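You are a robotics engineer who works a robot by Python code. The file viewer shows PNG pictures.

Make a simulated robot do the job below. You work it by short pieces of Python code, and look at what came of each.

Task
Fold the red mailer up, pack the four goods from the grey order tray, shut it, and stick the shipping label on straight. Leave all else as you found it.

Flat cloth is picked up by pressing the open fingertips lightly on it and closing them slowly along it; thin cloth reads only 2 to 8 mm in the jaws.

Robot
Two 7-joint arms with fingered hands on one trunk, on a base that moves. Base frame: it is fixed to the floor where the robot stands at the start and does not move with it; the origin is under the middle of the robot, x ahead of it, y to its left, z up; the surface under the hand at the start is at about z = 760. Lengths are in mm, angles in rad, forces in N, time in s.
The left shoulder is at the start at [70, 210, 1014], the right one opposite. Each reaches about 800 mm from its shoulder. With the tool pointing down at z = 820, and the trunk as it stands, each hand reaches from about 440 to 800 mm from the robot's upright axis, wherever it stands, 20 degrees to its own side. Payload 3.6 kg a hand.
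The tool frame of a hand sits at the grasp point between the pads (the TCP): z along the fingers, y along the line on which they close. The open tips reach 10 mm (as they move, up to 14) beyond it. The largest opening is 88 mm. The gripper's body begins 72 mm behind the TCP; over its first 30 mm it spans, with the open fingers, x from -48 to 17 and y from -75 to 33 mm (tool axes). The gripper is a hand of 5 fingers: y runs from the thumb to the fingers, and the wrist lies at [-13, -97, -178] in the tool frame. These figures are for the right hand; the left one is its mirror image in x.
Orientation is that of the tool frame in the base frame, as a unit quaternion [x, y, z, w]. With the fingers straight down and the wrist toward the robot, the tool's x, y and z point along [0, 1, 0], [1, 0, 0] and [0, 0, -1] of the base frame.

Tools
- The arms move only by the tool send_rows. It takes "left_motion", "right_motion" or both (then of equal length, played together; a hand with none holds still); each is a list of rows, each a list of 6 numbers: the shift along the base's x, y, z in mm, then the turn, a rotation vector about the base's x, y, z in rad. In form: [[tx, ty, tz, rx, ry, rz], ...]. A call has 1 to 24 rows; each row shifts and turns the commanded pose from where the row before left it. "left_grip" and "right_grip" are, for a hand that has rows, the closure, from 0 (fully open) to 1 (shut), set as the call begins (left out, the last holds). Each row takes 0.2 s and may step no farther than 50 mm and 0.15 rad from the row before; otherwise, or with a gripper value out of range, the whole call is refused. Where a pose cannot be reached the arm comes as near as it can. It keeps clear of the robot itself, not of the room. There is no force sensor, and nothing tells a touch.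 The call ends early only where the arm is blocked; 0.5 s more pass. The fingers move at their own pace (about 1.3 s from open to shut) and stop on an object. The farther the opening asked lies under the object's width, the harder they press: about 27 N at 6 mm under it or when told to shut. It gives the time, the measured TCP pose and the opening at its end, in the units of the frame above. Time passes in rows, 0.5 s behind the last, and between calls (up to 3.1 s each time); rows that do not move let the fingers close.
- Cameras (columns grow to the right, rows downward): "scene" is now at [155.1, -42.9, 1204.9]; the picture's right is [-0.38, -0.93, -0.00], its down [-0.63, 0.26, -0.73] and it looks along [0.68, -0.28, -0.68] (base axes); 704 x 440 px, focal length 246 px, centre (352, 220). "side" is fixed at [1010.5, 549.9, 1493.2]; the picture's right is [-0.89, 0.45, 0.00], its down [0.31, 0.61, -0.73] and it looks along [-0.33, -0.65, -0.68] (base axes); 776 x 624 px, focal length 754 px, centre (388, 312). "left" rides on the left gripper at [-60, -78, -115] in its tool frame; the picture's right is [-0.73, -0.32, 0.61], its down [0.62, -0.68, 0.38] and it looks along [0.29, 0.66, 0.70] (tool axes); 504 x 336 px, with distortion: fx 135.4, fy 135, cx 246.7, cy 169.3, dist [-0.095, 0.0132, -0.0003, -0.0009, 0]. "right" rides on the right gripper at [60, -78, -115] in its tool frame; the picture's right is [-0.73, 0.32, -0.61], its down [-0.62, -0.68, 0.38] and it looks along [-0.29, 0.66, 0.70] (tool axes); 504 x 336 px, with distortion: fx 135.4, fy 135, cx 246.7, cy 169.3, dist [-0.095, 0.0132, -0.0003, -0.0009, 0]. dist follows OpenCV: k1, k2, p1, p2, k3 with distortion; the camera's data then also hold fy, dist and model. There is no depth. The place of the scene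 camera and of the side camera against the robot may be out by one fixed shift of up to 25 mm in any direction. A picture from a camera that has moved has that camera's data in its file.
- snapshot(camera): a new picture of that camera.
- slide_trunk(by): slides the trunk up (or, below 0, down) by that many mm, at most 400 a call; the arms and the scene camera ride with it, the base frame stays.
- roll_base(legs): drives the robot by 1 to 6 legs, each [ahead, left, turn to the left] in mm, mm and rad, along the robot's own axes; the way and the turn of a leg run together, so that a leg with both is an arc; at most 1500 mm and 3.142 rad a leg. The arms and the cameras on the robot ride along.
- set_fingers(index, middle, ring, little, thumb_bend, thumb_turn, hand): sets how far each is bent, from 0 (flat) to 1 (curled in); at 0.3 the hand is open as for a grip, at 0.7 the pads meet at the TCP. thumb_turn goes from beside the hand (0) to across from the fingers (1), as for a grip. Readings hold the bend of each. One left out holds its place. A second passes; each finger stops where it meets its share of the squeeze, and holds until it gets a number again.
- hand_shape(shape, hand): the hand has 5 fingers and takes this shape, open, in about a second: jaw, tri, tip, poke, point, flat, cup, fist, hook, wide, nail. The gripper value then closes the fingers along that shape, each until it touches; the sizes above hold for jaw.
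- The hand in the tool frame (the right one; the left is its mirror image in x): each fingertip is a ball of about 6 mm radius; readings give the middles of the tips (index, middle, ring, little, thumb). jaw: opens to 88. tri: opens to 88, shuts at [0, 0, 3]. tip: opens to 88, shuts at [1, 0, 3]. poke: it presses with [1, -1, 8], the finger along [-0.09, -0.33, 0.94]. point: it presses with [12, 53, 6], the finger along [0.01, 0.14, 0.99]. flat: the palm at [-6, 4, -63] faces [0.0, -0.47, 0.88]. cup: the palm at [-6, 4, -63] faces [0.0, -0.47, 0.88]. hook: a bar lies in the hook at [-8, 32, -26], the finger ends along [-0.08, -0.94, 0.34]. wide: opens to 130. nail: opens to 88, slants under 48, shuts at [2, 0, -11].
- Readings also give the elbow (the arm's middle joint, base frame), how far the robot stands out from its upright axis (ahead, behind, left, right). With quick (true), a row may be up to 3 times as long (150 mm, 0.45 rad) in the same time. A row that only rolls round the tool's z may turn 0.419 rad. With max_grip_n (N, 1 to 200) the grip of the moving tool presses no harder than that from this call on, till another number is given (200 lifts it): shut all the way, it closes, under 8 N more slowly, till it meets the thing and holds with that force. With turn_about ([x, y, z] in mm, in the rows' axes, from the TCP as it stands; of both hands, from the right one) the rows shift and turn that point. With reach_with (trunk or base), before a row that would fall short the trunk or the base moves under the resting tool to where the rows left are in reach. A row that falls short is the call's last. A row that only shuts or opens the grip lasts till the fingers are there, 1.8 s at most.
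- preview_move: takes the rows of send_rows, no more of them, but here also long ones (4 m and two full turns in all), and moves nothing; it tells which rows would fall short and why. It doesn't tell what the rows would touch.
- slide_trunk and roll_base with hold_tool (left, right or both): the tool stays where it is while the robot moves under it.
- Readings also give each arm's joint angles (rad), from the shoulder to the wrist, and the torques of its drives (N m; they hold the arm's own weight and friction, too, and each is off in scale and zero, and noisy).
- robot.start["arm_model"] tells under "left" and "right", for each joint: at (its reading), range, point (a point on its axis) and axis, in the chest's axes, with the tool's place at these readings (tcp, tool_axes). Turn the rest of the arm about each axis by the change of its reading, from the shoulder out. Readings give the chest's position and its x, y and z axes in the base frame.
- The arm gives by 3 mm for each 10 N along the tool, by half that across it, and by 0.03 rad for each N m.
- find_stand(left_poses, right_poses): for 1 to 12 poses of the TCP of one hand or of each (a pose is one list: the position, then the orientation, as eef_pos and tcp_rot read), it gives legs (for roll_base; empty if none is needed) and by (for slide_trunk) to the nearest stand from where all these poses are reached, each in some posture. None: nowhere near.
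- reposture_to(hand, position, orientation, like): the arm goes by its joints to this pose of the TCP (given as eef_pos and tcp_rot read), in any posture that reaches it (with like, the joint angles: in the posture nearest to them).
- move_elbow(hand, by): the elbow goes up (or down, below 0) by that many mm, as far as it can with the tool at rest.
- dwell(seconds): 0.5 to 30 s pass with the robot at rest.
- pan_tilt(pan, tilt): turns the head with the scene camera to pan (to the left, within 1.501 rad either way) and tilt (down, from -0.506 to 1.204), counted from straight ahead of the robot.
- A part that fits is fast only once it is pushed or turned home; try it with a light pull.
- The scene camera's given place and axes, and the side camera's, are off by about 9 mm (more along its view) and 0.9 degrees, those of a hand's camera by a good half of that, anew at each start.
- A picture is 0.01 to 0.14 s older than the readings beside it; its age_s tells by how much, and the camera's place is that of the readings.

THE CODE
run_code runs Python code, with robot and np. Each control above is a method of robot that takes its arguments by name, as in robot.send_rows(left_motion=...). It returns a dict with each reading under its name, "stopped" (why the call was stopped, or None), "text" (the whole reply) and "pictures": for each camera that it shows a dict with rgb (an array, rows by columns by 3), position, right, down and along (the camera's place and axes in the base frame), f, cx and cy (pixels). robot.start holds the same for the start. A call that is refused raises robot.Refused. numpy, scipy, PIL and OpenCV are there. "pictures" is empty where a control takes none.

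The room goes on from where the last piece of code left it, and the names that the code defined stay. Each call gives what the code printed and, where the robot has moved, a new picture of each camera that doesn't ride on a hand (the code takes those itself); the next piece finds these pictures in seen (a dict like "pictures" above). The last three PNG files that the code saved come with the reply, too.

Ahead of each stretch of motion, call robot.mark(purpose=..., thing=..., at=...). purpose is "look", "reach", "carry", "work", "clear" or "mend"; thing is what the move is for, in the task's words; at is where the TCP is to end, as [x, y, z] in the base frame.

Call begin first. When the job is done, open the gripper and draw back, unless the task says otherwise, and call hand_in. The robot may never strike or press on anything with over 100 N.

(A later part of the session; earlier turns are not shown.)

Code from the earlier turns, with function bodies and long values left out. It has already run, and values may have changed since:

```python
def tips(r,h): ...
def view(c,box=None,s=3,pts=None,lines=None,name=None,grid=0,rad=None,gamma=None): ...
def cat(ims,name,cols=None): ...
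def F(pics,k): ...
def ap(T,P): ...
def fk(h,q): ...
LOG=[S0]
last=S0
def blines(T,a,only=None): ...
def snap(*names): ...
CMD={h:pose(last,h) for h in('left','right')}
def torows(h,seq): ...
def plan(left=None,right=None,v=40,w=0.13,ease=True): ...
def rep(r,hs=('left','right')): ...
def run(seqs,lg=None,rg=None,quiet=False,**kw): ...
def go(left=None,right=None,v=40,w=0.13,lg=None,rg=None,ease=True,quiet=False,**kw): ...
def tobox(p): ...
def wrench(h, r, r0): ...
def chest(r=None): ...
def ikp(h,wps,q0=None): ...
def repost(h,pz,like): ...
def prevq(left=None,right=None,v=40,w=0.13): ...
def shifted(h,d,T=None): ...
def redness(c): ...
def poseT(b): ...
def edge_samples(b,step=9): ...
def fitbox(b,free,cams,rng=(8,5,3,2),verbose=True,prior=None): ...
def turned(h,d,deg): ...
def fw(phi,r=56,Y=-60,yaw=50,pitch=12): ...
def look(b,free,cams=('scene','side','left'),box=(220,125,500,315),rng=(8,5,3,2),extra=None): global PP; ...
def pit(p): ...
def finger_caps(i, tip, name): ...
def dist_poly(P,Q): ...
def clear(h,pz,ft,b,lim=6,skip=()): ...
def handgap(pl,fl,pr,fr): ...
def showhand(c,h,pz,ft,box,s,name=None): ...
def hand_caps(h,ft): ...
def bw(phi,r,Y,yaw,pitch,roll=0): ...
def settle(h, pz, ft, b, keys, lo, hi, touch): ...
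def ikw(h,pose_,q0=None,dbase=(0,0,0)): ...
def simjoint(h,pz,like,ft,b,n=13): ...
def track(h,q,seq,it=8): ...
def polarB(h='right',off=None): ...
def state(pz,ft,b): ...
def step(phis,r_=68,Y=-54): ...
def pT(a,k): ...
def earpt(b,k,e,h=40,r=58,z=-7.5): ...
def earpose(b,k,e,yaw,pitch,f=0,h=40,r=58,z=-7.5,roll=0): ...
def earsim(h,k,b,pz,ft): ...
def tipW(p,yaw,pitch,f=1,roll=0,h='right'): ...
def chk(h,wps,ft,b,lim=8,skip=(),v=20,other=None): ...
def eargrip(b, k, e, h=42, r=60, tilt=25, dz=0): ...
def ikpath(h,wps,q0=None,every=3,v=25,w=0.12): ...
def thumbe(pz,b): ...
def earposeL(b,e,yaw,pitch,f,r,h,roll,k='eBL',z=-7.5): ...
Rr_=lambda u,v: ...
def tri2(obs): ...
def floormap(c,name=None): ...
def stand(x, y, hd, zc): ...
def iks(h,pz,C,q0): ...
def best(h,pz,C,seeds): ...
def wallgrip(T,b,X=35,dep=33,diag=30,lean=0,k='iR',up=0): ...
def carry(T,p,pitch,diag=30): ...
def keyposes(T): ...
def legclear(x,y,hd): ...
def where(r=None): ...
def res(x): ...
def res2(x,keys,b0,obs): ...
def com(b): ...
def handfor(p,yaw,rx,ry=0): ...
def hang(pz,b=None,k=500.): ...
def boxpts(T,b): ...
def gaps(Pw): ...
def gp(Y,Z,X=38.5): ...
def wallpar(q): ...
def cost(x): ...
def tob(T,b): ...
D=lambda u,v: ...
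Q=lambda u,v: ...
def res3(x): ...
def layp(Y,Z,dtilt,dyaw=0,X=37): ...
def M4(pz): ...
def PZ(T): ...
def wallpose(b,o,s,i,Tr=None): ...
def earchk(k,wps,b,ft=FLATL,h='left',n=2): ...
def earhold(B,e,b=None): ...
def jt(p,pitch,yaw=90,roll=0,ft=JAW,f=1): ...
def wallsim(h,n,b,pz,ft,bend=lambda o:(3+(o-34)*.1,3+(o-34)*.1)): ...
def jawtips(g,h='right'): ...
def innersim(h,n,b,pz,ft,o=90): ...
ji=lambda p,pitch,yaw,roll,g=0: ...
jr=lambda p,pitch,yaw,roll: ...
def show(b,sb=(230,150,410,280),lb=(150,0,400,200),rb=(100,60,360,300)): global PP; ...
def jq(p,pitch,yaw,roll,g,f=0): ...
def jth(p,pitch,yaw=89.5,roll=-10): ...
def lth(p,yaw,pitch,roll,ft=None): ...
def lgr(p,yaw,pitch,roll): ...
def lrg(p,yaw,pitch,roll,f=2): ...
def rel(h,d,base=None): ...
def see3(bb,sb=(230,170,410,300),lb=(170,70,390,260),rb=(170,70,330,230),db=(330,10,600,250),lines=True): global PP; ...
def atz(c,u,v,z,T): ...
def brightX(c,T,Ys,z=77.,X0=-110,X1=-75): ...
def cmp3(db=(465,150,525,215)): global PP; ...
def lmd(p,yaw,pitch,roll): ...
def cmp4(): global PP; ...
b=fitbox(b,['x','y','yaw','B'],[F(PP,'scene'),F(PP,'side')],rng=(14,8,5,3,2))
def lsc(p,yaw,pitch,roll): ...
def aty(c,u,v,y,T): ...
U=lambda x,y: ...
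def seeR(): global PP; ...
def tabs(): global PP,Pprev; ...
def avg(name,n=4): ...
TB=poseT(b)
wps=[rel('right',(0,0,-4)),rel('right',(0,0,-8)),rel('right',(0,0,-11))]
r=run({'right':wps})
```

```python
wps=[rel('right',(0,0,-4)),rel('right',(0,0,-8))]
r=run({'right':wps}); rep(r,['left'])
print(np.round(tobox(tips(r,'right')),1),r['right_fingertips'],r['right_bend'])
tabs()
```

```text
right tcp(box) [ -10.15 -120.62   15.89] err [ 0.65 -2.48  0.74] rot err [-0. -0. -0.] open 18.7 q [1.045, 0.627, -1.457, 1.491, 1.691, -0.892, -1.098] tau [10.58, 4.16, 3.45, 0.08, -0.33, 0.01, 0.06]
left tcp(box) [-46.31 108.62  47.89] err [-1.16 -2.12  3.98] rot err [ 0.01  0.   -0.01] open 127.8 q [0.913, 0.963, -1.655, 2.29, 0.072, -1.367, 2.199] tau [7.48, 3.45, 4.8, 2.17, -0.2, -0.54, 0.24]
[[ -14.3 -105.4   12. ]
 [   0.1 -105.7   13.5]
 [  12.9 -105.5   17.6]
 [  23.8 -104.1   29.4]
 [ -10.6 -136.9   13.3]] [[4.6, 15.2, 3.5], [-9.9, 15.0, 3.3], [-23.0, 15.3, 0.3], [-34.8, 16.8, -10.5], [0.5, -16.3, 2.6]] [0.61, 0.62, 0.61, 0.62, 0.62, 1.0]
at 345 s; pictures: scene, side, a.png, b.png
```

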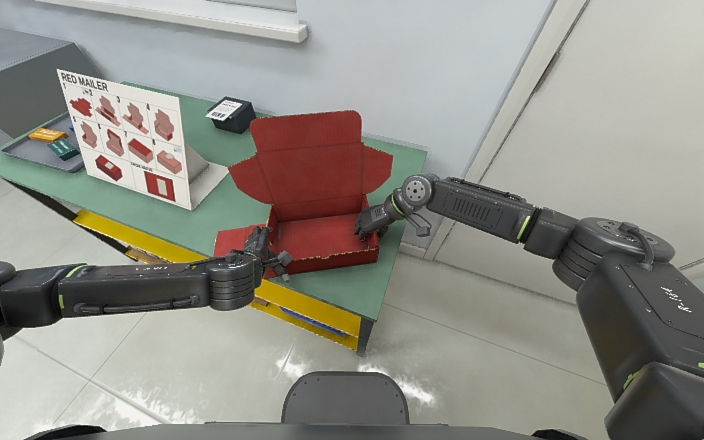

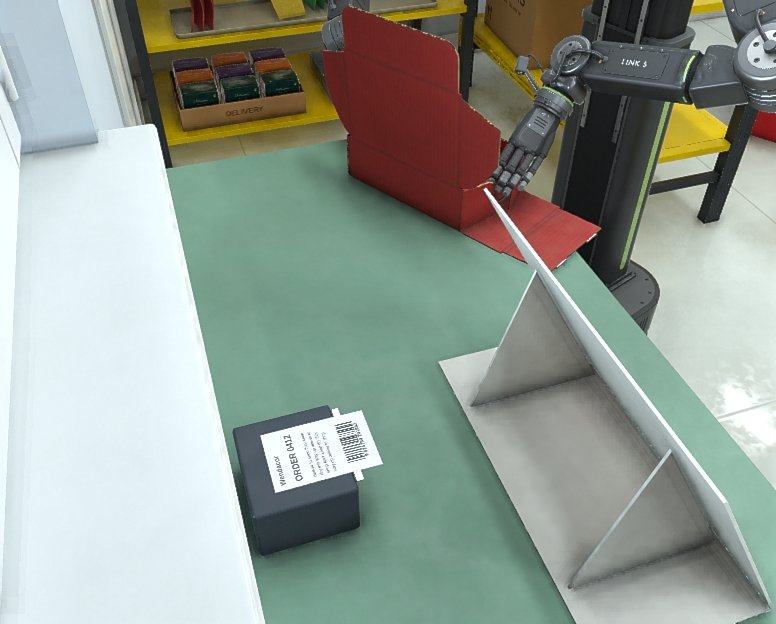

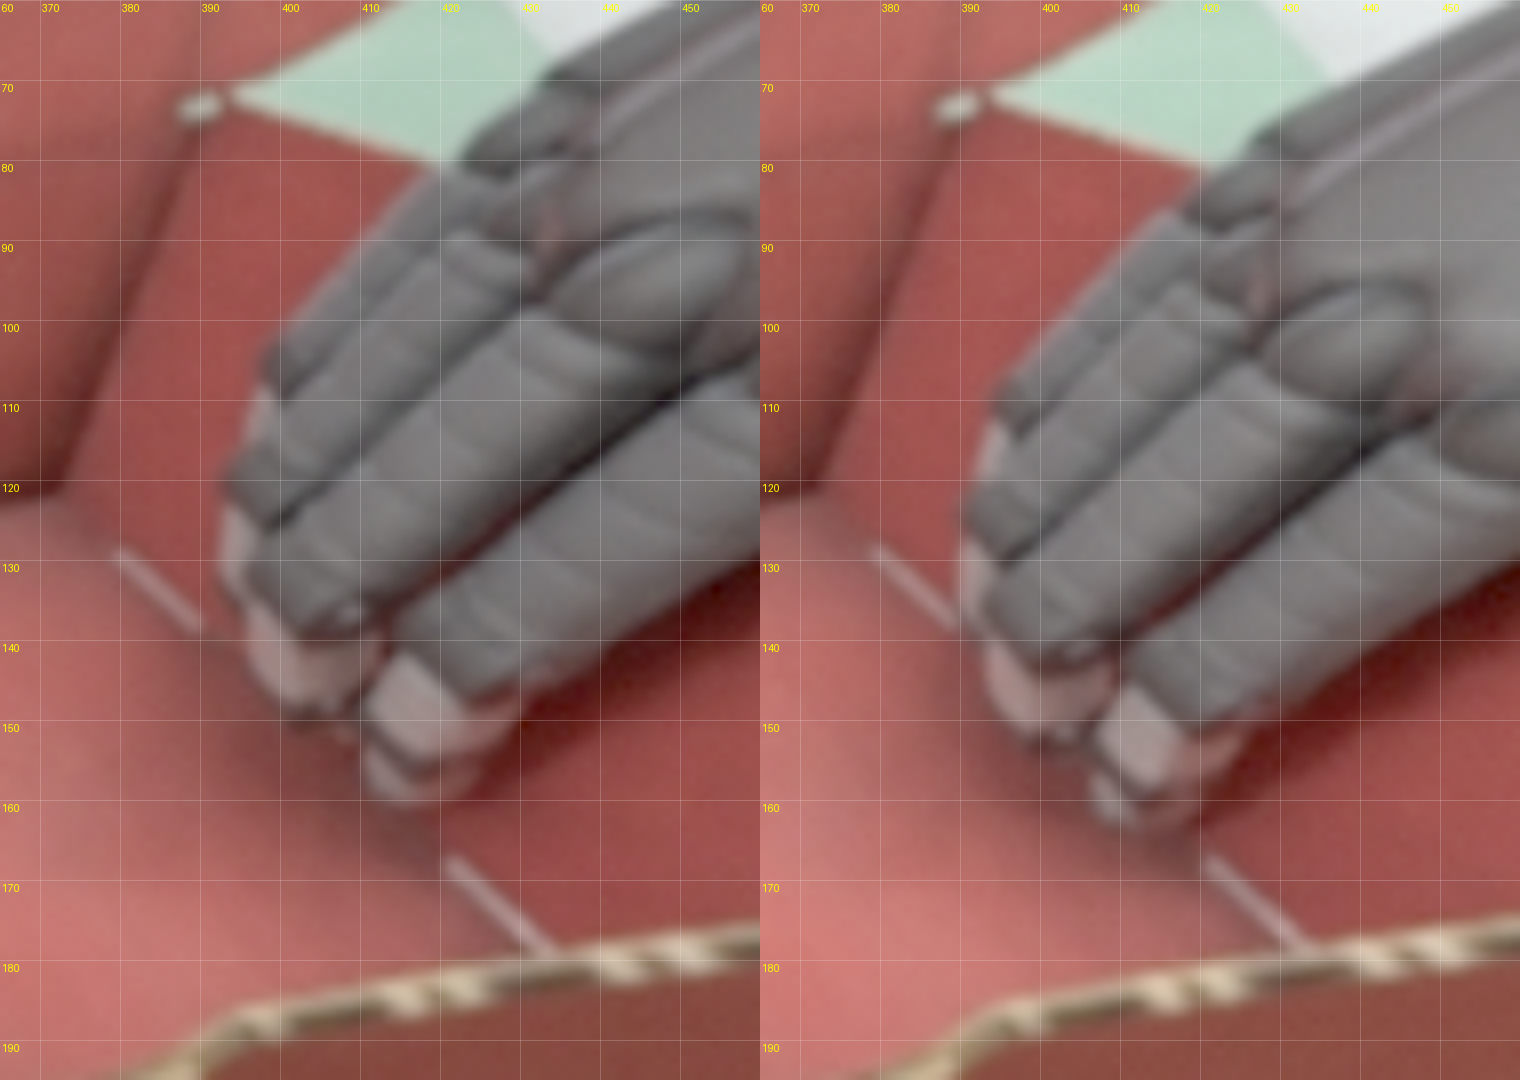

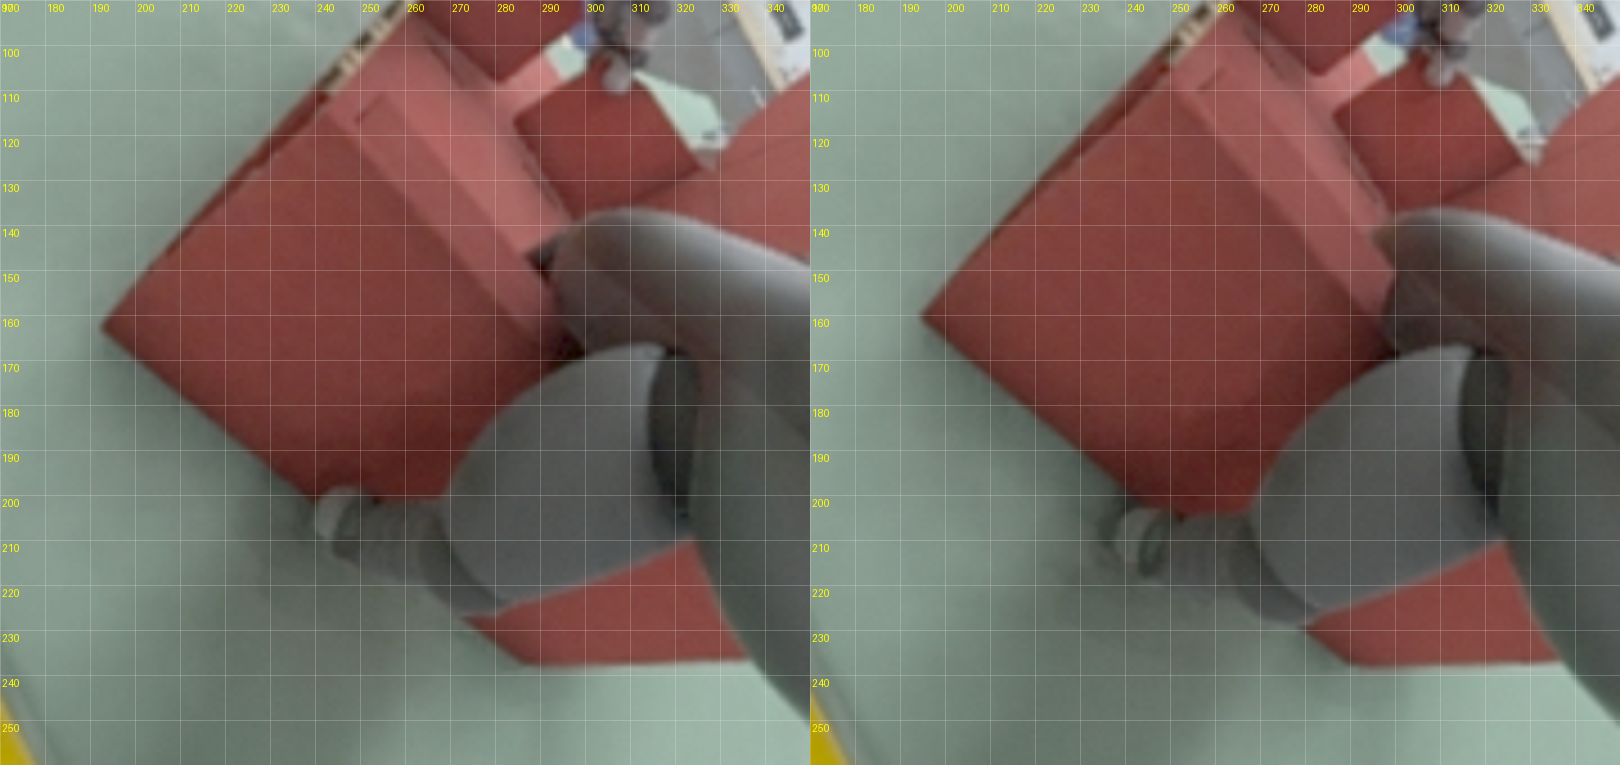

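```python
wps=[rel('right',(0,0,-3.5)),rel('right',(0,0,-7))]
r=run({'right':wps}); rep(r,['left'])
print(np.round(tobox(tips(r,'right')),1),r['right_fingertips'],r['right_bend'])
tabs()
```

```text
right tcp(box) [ -10.7  -119.47   13.99] err [ 0.1  -1.33  5.84] rot err [ 0. -0. -0.] open 18.3 q [1.04, 0.62, -1.456, 1.48, 1.689, -0.888, -1.103] tau [7.0, 5.0, 0.03, -1.68, -1.1, -0.49, -0.09]
left tcp(box) [-45.8  108.86  46.09] err [-0.65 -1.88  2.18] rot err [ 0.01 -0.   -0.01] open 129.6 q [0.913, 0.963, -1.653, 2.286, 0.075, -1.363, 2.199] tau [7.9, 3.78, 4.6, 2.55, 0.0, -0.47, 0.19]
[[ -15.3 -105.1   10.6]
 [  -0.4 -104.6   11.6]
 [  12.4 -104.4   15.8]
 [  24.6 -102.7   26.9]
 [ -11.1 -135.8   11.3]] [[5.1, 14.3, 3.0], [-9.9, 15.0, 3.3], [-23.0, 15.3, 0.3], [-36.1, 17.2, -9.7], [0.5, -16.3, 2.6]] [0.61, 0.62, 0.61, 0.62, 0.62, 1.0]
at 346 s; pictures: scene, side, a.png, b.png
```

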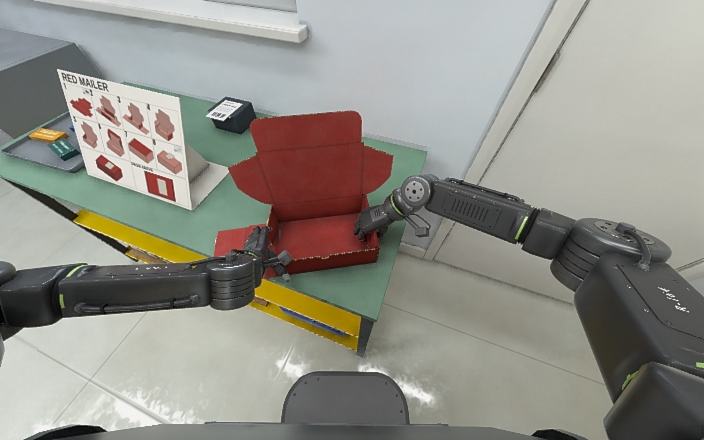

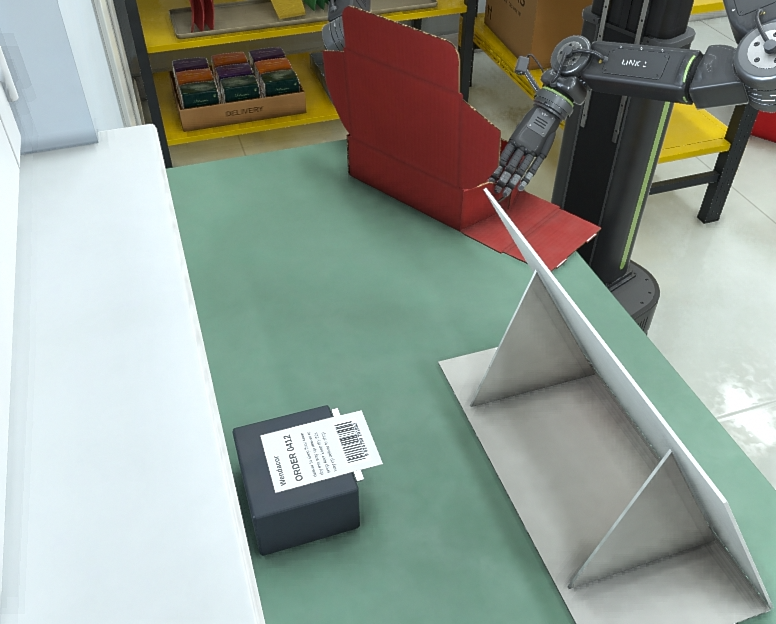

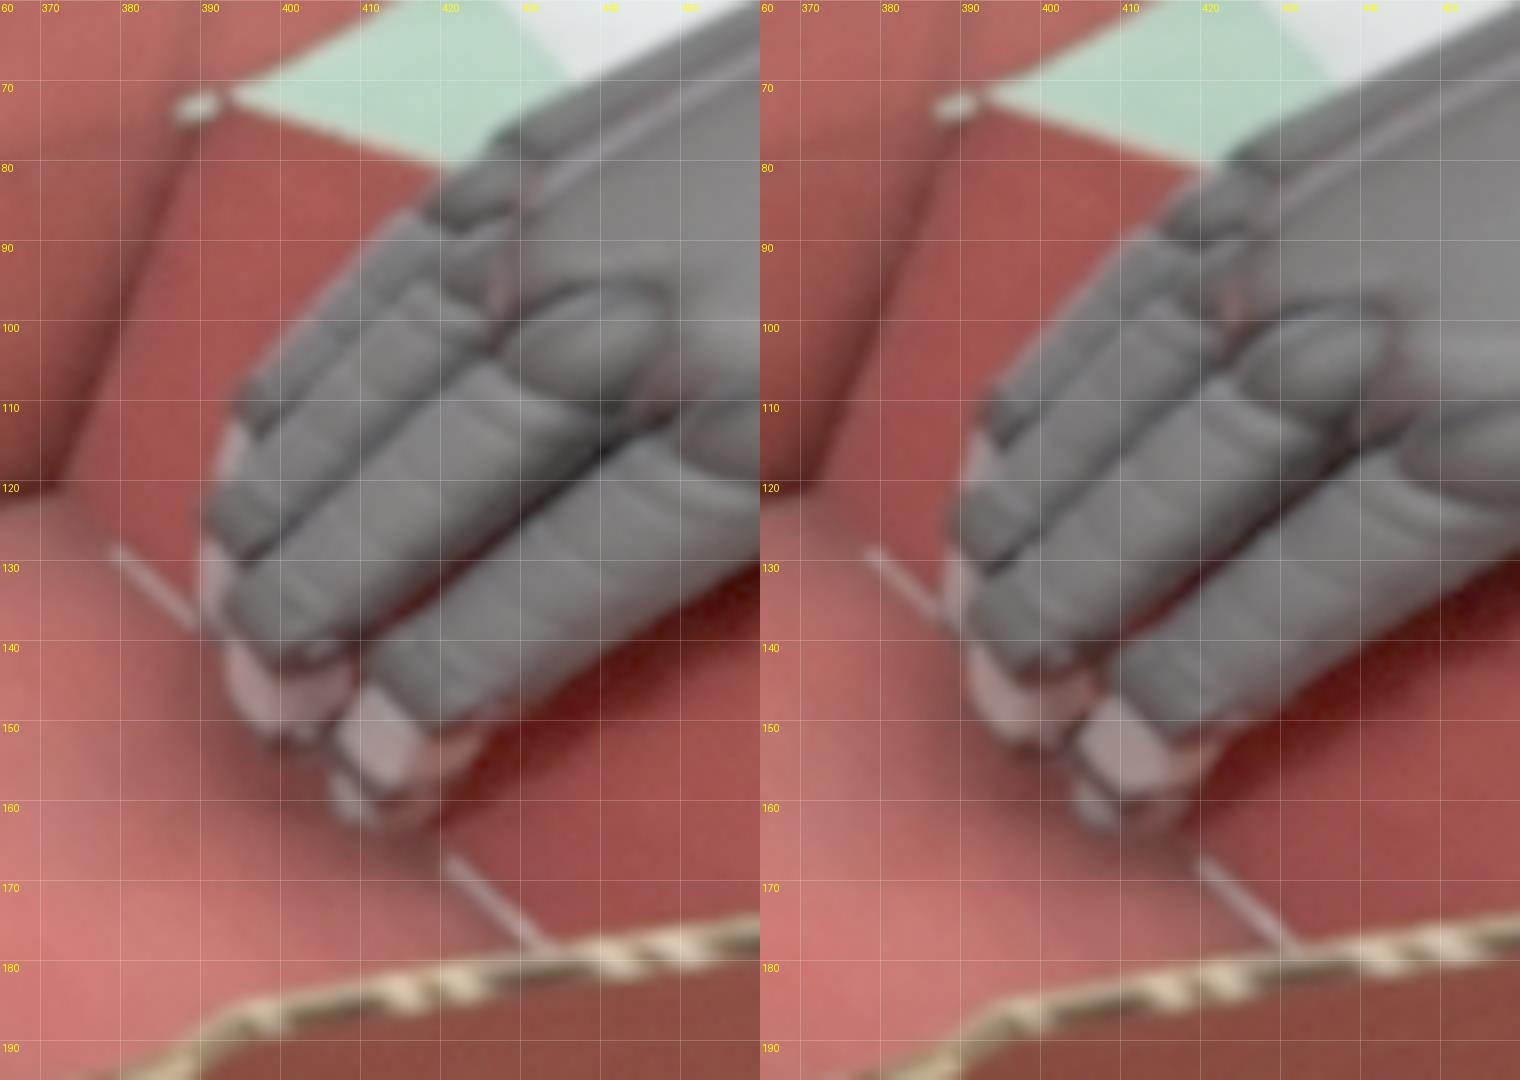

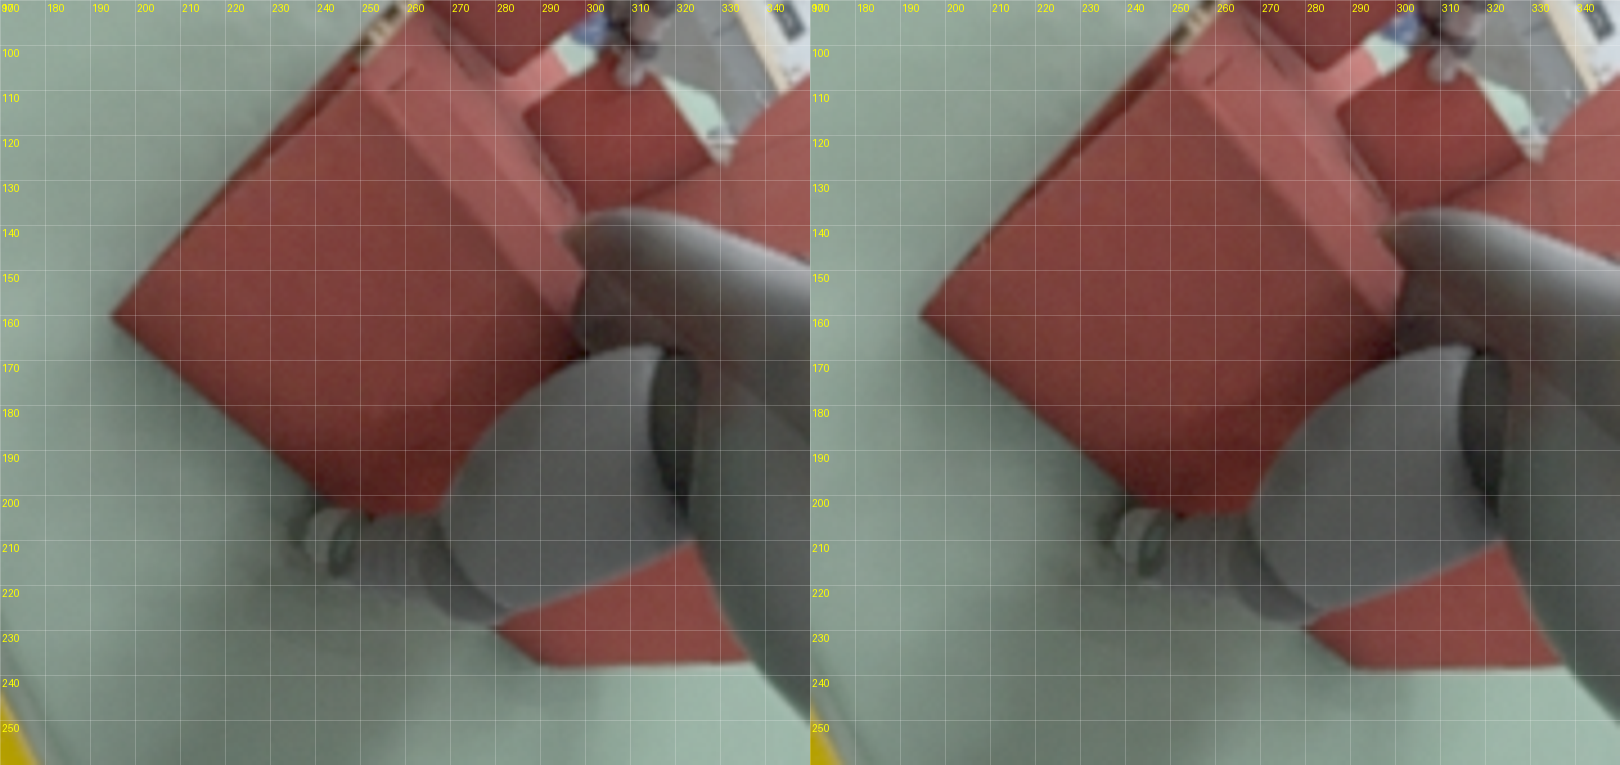

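```python
for x in LOG[-8:]: print(x['clock'],np.round(tobox(np.array(x['right_eef_pos'])),1),x['right_joint torques'],x['right_opening'])
```

```text
338.9 [ -11.5 -128.1   34.8] [8.72, 3.3, 2.37, 0.47, -0.14, -0.15, 0.1] 12.8
339.8 [ -11.1 -127.8   32.9] [5.16, 4.07, -1.01, -1.65, -1.25, -0.04, 0.03] 12.8
340.5 [ -10.7 -127.8   33.2] [-0.38, 4.5, -5.78, -3.5, -2.02, -0.79, 0.1] 13.3
341.5 [ -11.5 -128.    34.4] [11.37, 4.38, 4.14, 0.05, -0.29, 0.22, 0.17] 12.5
342.6 [ -10.4 -122.2   33.7] [11.44, 3.22, 4.55, 1.92, 0.24, 0.27, 0.11] 21.2
343.8 [ -11.9 -121.5   22. ] [11.83, 3.44, 4.66, 1.28, 0.06, 0.26, 0.14] 17.4
344.9 [ -10.2 -120.6   15.9] [10.58, 4.16, 3.45, 0.08, -0.33, 0.01, 0.06] 18.7
346.0 [ -10.7 -119.5   14. ] [7.0, 5.0, 0.03, -1.68, -1.1, -0.49, -0.09] 18.3
at 346 s; pictures: none, as the robot has not moved
```

```python
def contact(x1,x0,h,cands):
    q=np.array(x1[h+'_joint angles']); pp,RR,pts,axs=fk(h,q); C=chest()
    pts=tobox(ap(C,pts)); axs=axs@C[:3,:3].T@TB[:3,:3]; off=tobox(np.array(x1[h+'_eef_pos']))-tobox(ap(C,pp)); pts=pts+off
    dt=np.array(x1[h+'_joint torques'])-np.array(x0[h+'_joint torques']); sg=np.array([.5,.5,.4,.4,.15,.12,.07])
    for nm,P_ in cands.items():
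        J=np.cross(axs,np.array(P_,float)-pts)/1000
        f,res,_,_=np.linalg.lstsq(-J/sg[:,None],dt/sg,rcond=None); print(nm,np.round(f,1),np.round(res,1),np.round(dt+J@f,2))
contact(LOG[-1],LOG[-3],'right',{'ridge':(-10,-120,85),'ridge back':(15,-120,85),'index':(-15,-105,4),'thumb':(-11,-136,4)})
print('pinch press'); contact(LOG[-6],LOG[-4],'right',{'mid':(-8,-123,33),'thumb':(-11,-128,33),'fingers':(0,-118,33)})
```

```text
ridge [-0.7  2.  13.5] [9.] [ 0.54 -0.51 -0.13 -0.22 -0.08 -0.05 -0.17]
ridge back [-1.7  1.2 13.1] [41.] [ 0.44 -0.15 -0.3  -0.23 -0.34 -0.01 -0.41]
index [-0.6  1.3 13.1] [3.9] [ 0.27 -0.24 -0.16 -0.39  0.13 -0.03 -0.08]
thumb [-0.9  2.3 13.7] [6.2] [ 0.47 -0.63 -0.19 -0.12  0.   -0.13 -0.11]
pinch press
mid [-3.2 -1.2 31.2] [10.2] [ 0.32 -0.24 -0.23 -0.66  0.08  0.03  0.17]
thumb [-2.6 -0.7 31.1] [14.4] [ 0.39 -0.37 -0.23 -0.74  0.02  0.03  0.21]
fingers [-4.6 -1.8 31.7] [2.9] [ 0.26 -0.08 -0.23 -0.4   0.11  0.02  0.06]
at 346 s; pictures: none, as the robot has not moved
```

```python
PP=snap('scene','side','left','right')
b2=fitbox(b,['x','y','yaw','B'],[F(PP,'scene'),F(PP,'side')],rng=(6,3,2)); b.update(x=b2['x']-1.9,y=b2['y']+.2,yaw=b2['yaw']-.1); TB=poseT(b); BX=dict(b)
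cl=avg('left',3); cr=avg('right',3); cs_=avg('scene',3); cd=avg('side',3)
L=blines(TB,b)
cat([view(cl,(360,55,460,195),7.5,gamma=.55,grid=10),view(cl,(360,55,460,195),7.5,gamma=.55,lines=L)],'a.png')
cat([view(cr,(180,80,320,200),6,gamma=.55,grid=10),view(cr,(180,80,320,200),6,gamma=.55,lines=L)],'b.png')
cat([view(cd,(335,115,365,185),14,gamma=.55,grid=5),view(cd,(335,115,365,185),14,gamma=.55,lines=L)],'c.png')
print(tobox(cl['position']),tobox(cr['position']),np.round(tobox(tips(last,'right')),1))
```

```text
n [125, 74] med 0.46 {'x': (-40.4, 0.6), 'y': (-45.5, 0.5), 'yaw': (28.6, 0.2), 'B': (88.7, 0.2)}
[-123.27   61.38  171.04] [ -83.24 -196.95  113.97] [[ -17.7 -109.    10.6]
 [  -2.7 -108.6   11.6]
 [  10.1 -108.5   15.8]
 [  22.3 -106.8   26.9]
 [ -13.6 -139.7   11.3]]
at 346 s; pictures: a.png, b.png, c.png
```

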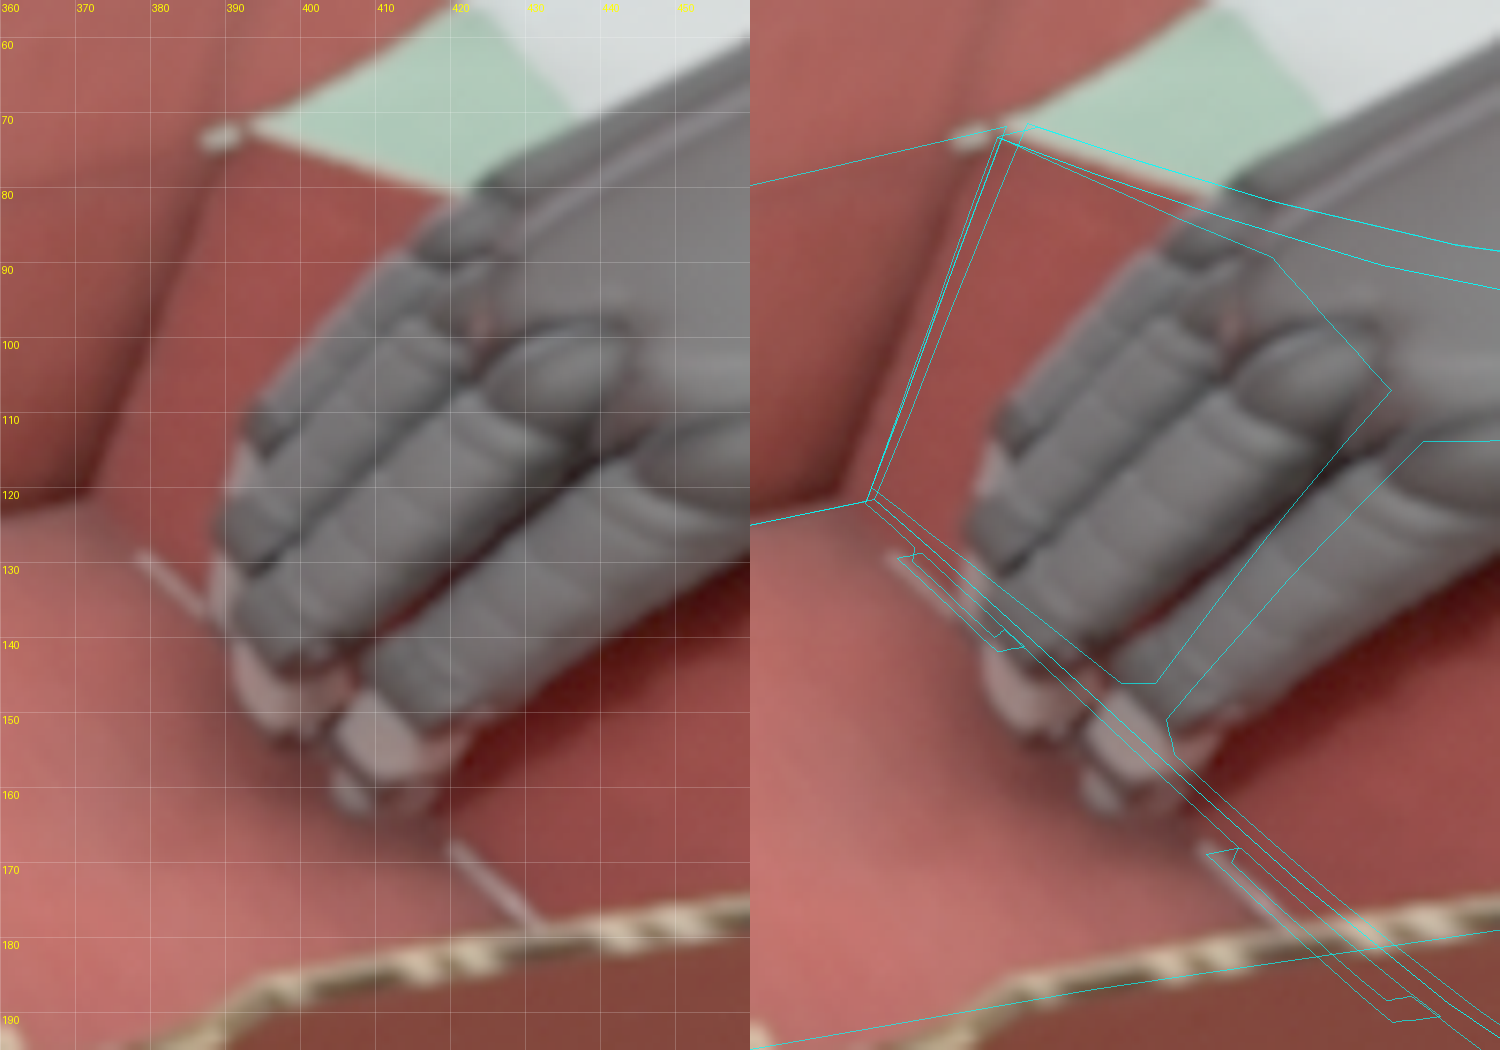

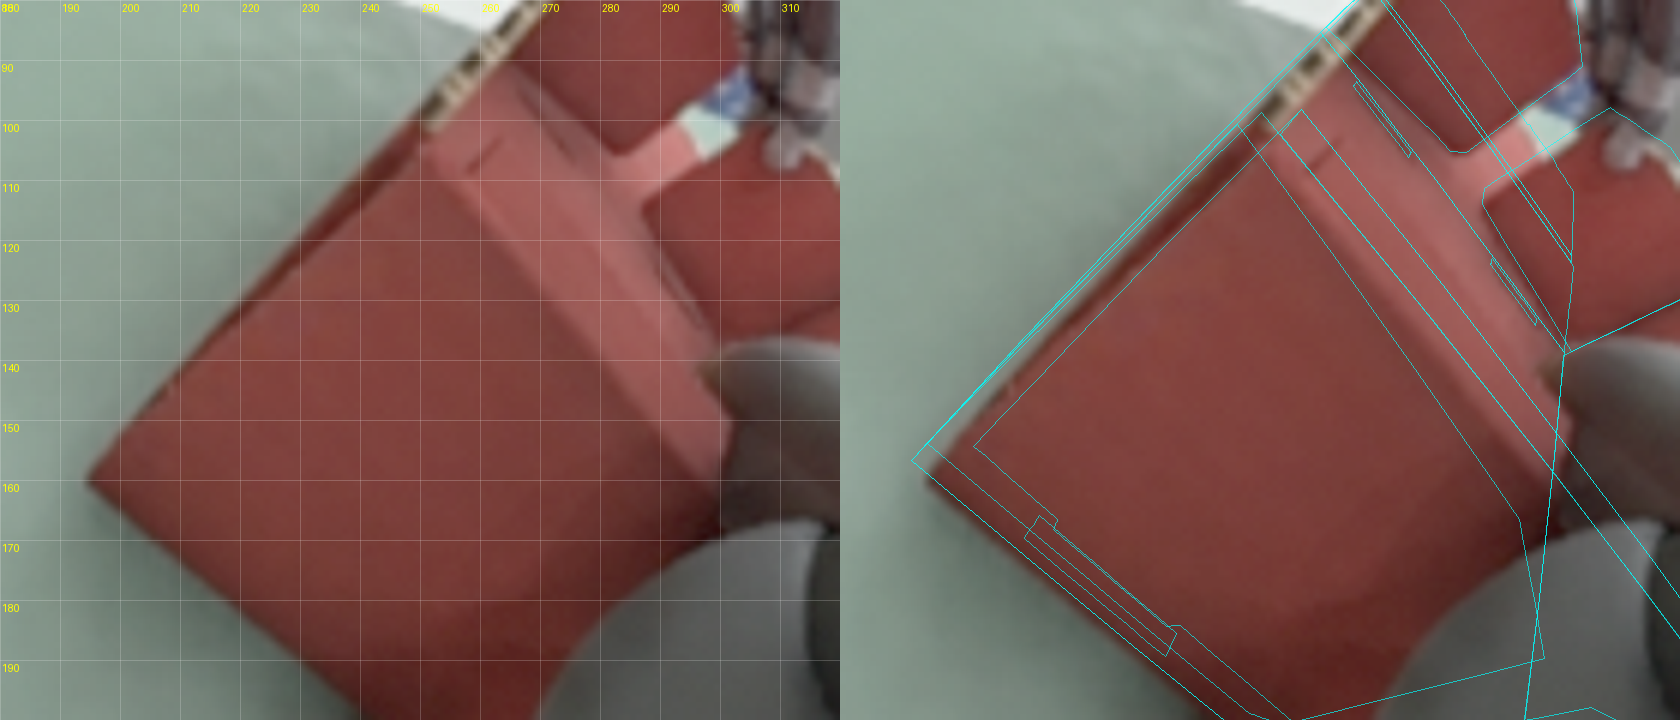

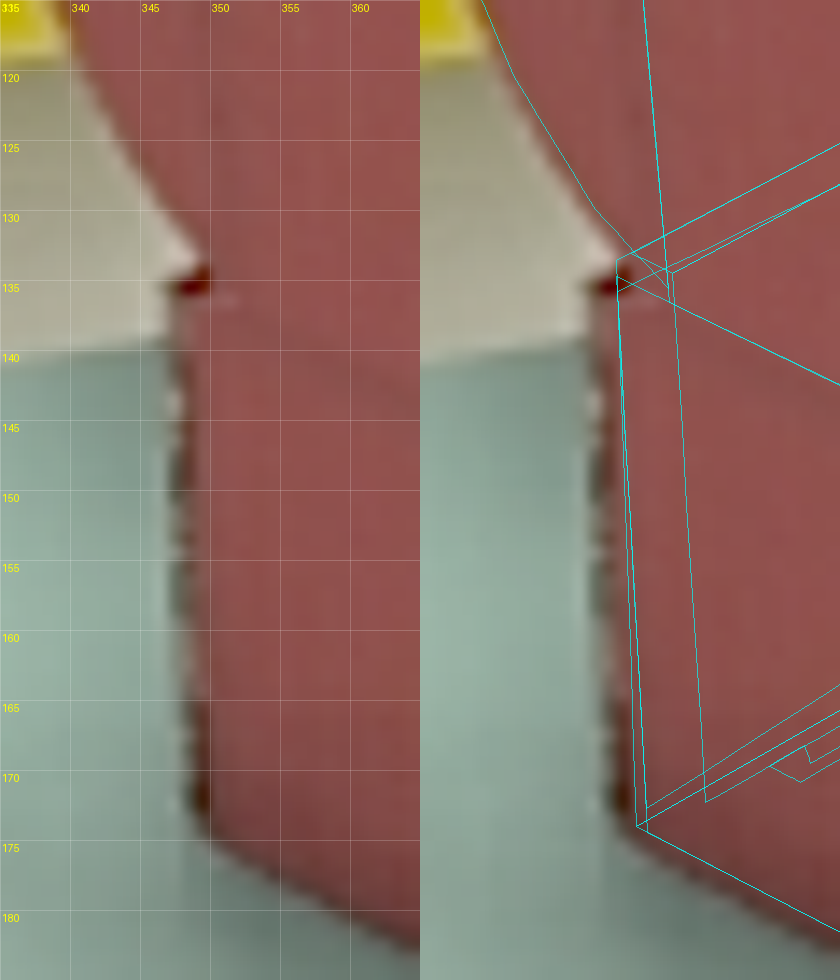

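```python
Pprev=PP
robot.mark(purpose='work',thing='right wall tabs of the red mailer',at=[float(x) for x in CMD['right'][0]])
r=run({'right':[CMD['right']]*2},rg=1.0,max_grip_n=25); rep(r,['left'])
print(np.round(tobox(tips(r,'right')),1),r['right_fingertips'],r['right_bend']); print([k for k in r if k not in LOG[-9]],[l for l in r['text'].split('\n') if l.split(':')[0] not in LOG[-9]['text']])
tabs()
```

```text
right tcp(box) [ -12.15 -123.77   13.89] err [ 1.04 -1.67  5.74] rot err [-0. -0. -0.] open 4.5 q [1.042, 0.618, -1.456, 1.478, 1.688, -0.89, -1.101] tau [6.12, 5.36, -1.14, -0.92, -0.96, -0.67, -0.01]
left tcp(box) [-47.09 105.21  46.29] err [-0.72 -1.75  2.38] rot err [ 0.01 -0.   -0.01] open 129.2 q [0.913, 0.962, -1.655, 2.288, 0.072, -1.367, 2.199] tau [7.38, 4.35, 4.68, 2.28, -0.16, -0.51, 0.25]
[[ -18.2 -115.1    8.8]
 [  -3.5 -114.3   13.4]
 [  10.4 -113.6   16.9]
 [  22.2 -114.4   27.4]
 [ -11.8 -130.8   12. ]] [[6.6, 8.6, 4.5], [-8.4, 9.6, 1.2], [-22.6, 10.5, -1.0], [-35.3, 9.9, -10.4], [-0.3, -7.0, 1.9]] [0.66, 0.68, 0.67, 0.68, 0.69, 1.0]
[] []
at 347 s; pictures: scene, side, a.png, b.png
```

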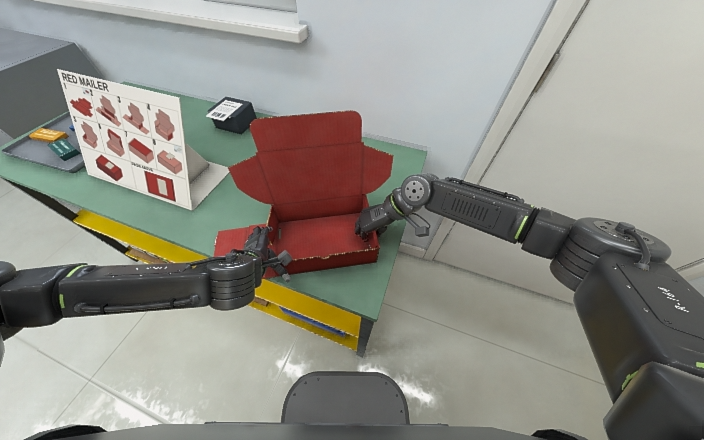

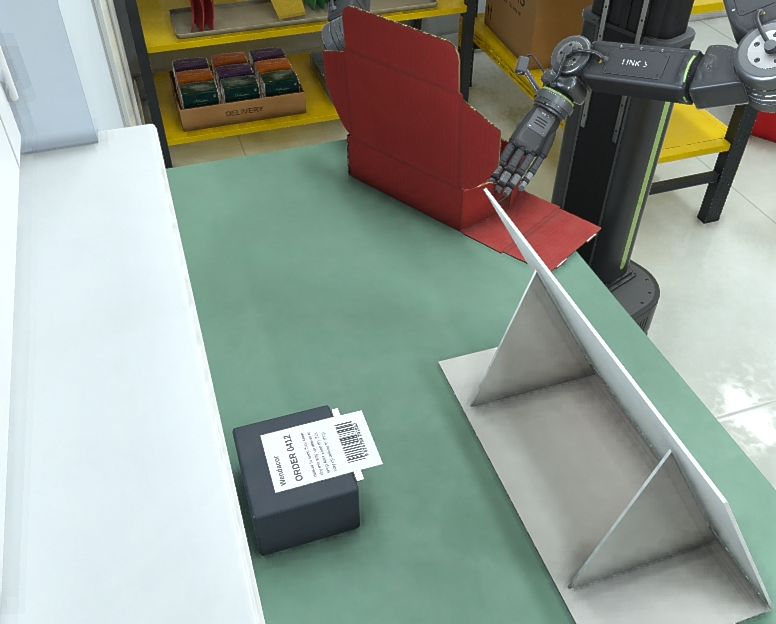

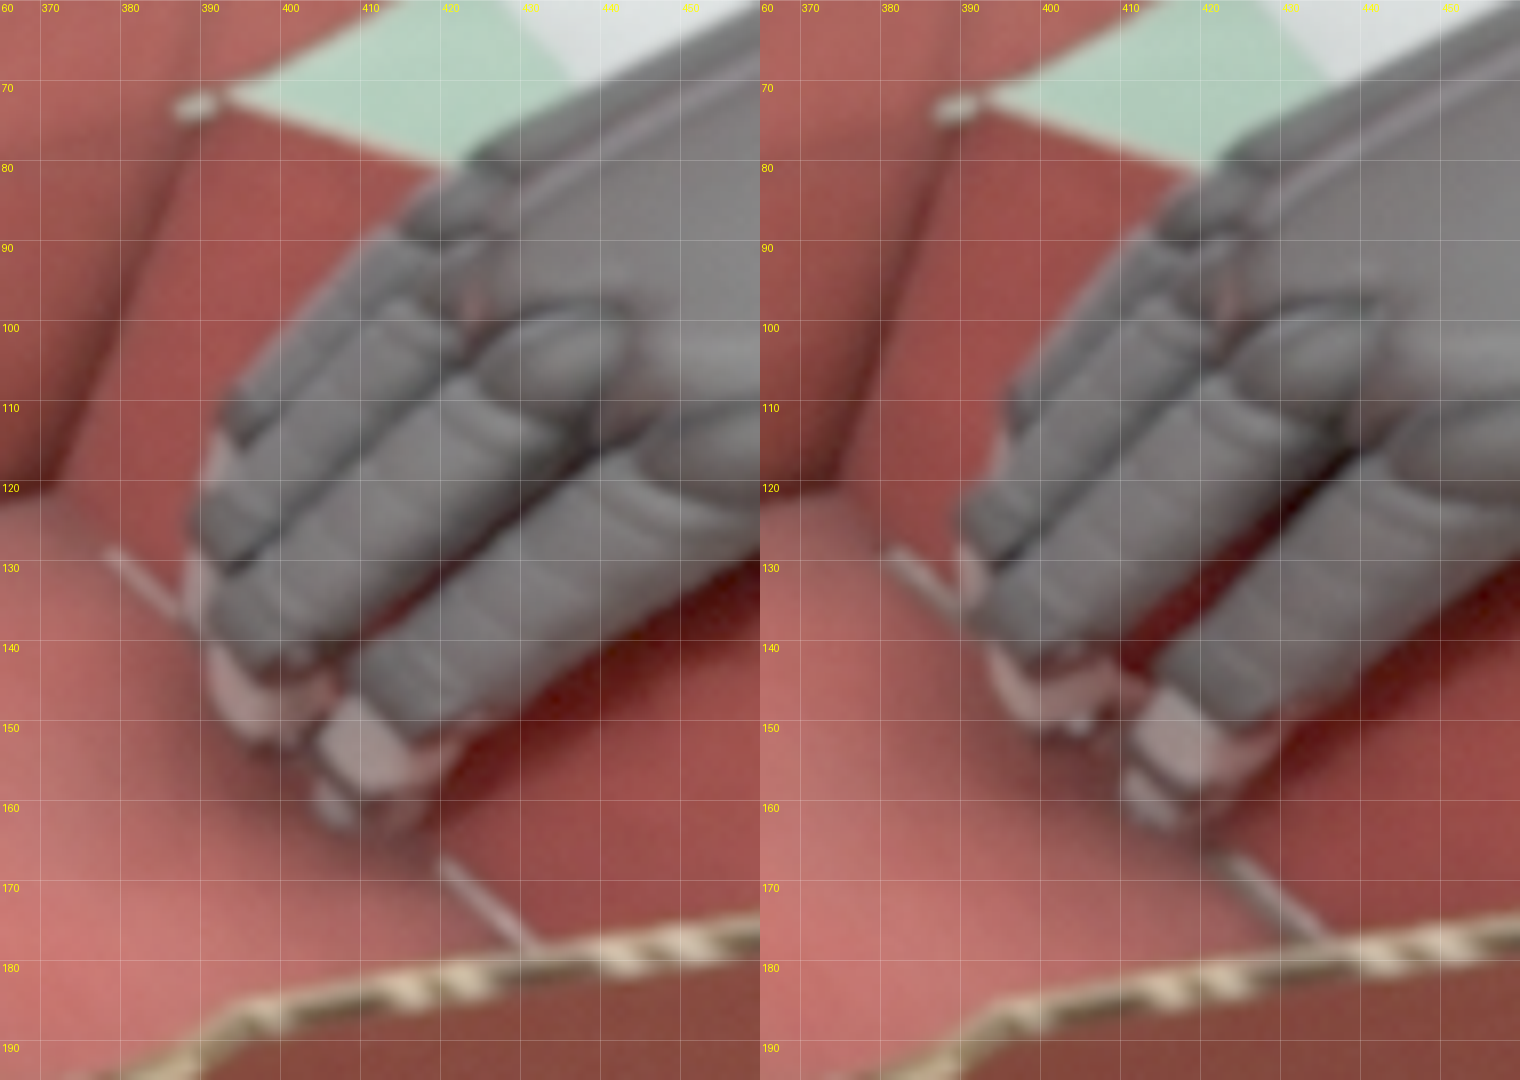

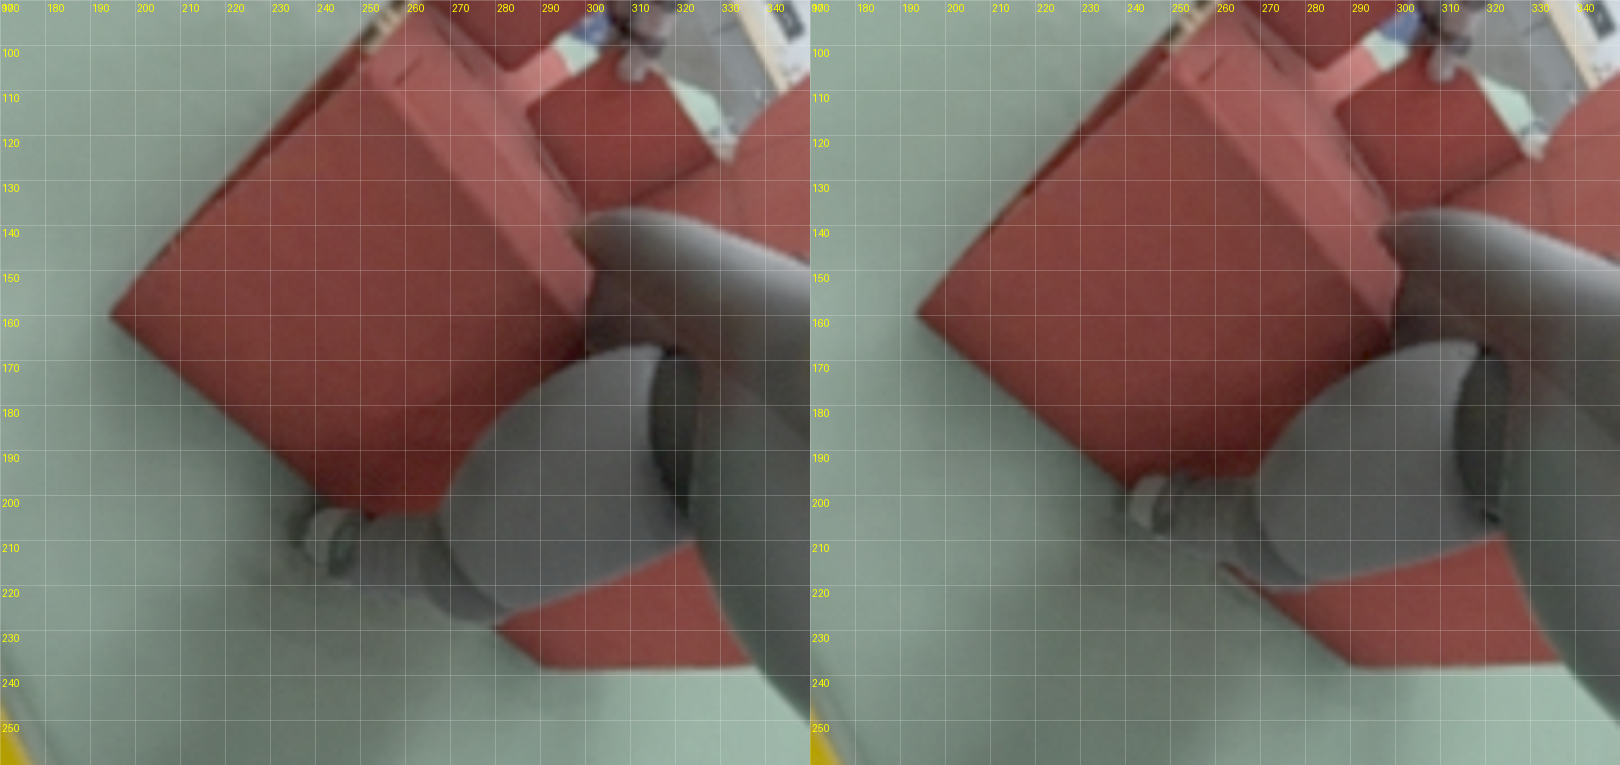

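```python
r=run({'right':[rel('right',(0,0,-3)),rel('right',(0,0,-6)),rel('right',(0,0,-7))]},rg=1.0,max_grip_n=8); rep(r,['left'])
print(np.round(tobox(tips(r,'right')),1),r['right_fingertips'],r['right_bend']); print([k for k in r if k not in LOG[-9]],[l for l in r['text'].split('\n') if l.split(':')[0] not in LOG[-9]['text']])
tabs()
contact(LOG[-1],LOG[-5],'right',{'ridge':(-12,-120,82),'ridge front':(-22,-120,82),'ridge back':(10,-120,82),'outer':(-12,-127,80),'index':(-18,-115,4),'thumb':(-11,-131,4)})
```

```text
right tcp(box) [ -13.46 -124.14   12.89] err [-0.27 -2.05 11.74] rot err [-0.  0. -0.] open 5.9 q [1.037, 0.613, -1.452, 1.468, 1.695, -0.895, -1.11] tau [0.95, 5.07, -4.77, -3.49, -2.3, -0.81, -0.35]
left tcp(box) [-47.9  104.76  45.89] err [-1.52 -2.2   1.98] rot err [ 0.01 -0.   -0.01] open 130.0 q [0.915, 0.962, -1.653, 2.283, 0.075, -1.361, 2.197] tau [7.73, 4.3, 4.88, 2.93, -0.15, -0.51, 0.25]
[[ -17.8 -116.4    9.2]
 [  -3.8 -112.4   12.2]
 [   9.9 -114.8   14.8]
 [  22.1 -113.9   25.9]
 [ -12.6 -133.4   10.4]] [[4.7, 7.7, 3.3], [-9.4, 11.9, 1.5], [-23.3, 9.7, 0.0], [-36.4, 10.8, -10.0], [-0.8, -9.2, 2.6]] [0.69, 0.65, 0.67, 0.69, 0.69, 1.0]
[] []
ridge [-2.9 -0.5 29.1] [37.4] [ 0.5  -0.39 -0.09  0.1  -0.22  0.05 -0.4 ]
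ridge front [-1.8 -0.1 28.9] [11.6] [ 0.48 -0.5  -0.06 -0.1  -0.07 -0.   -0.21]
ridge back [-4.9 -1.7 28.4] [149.7] [ 0.24  0.25 -0.42  0.1  -0.66  0.16 -0.79]
outer [-3.2 -0.  29.6] [39.2] [ 0.63 -0.53 -0.1   0.23 -0.28 -0.03 -0.4 ]
index [-2.3 -0.5 29.1] [8.8] [ 0.33 -0.39 -0.11 -0.03  0.06 -0.08 -0.19]
thumb [-3.4  0.4 30.1] [21.6] [ 0.55 -0.76 -0.17  0.41 -0.11 -0.21 -0.26]
at 349 s; pictures: scene, side, a.png, b.png
```

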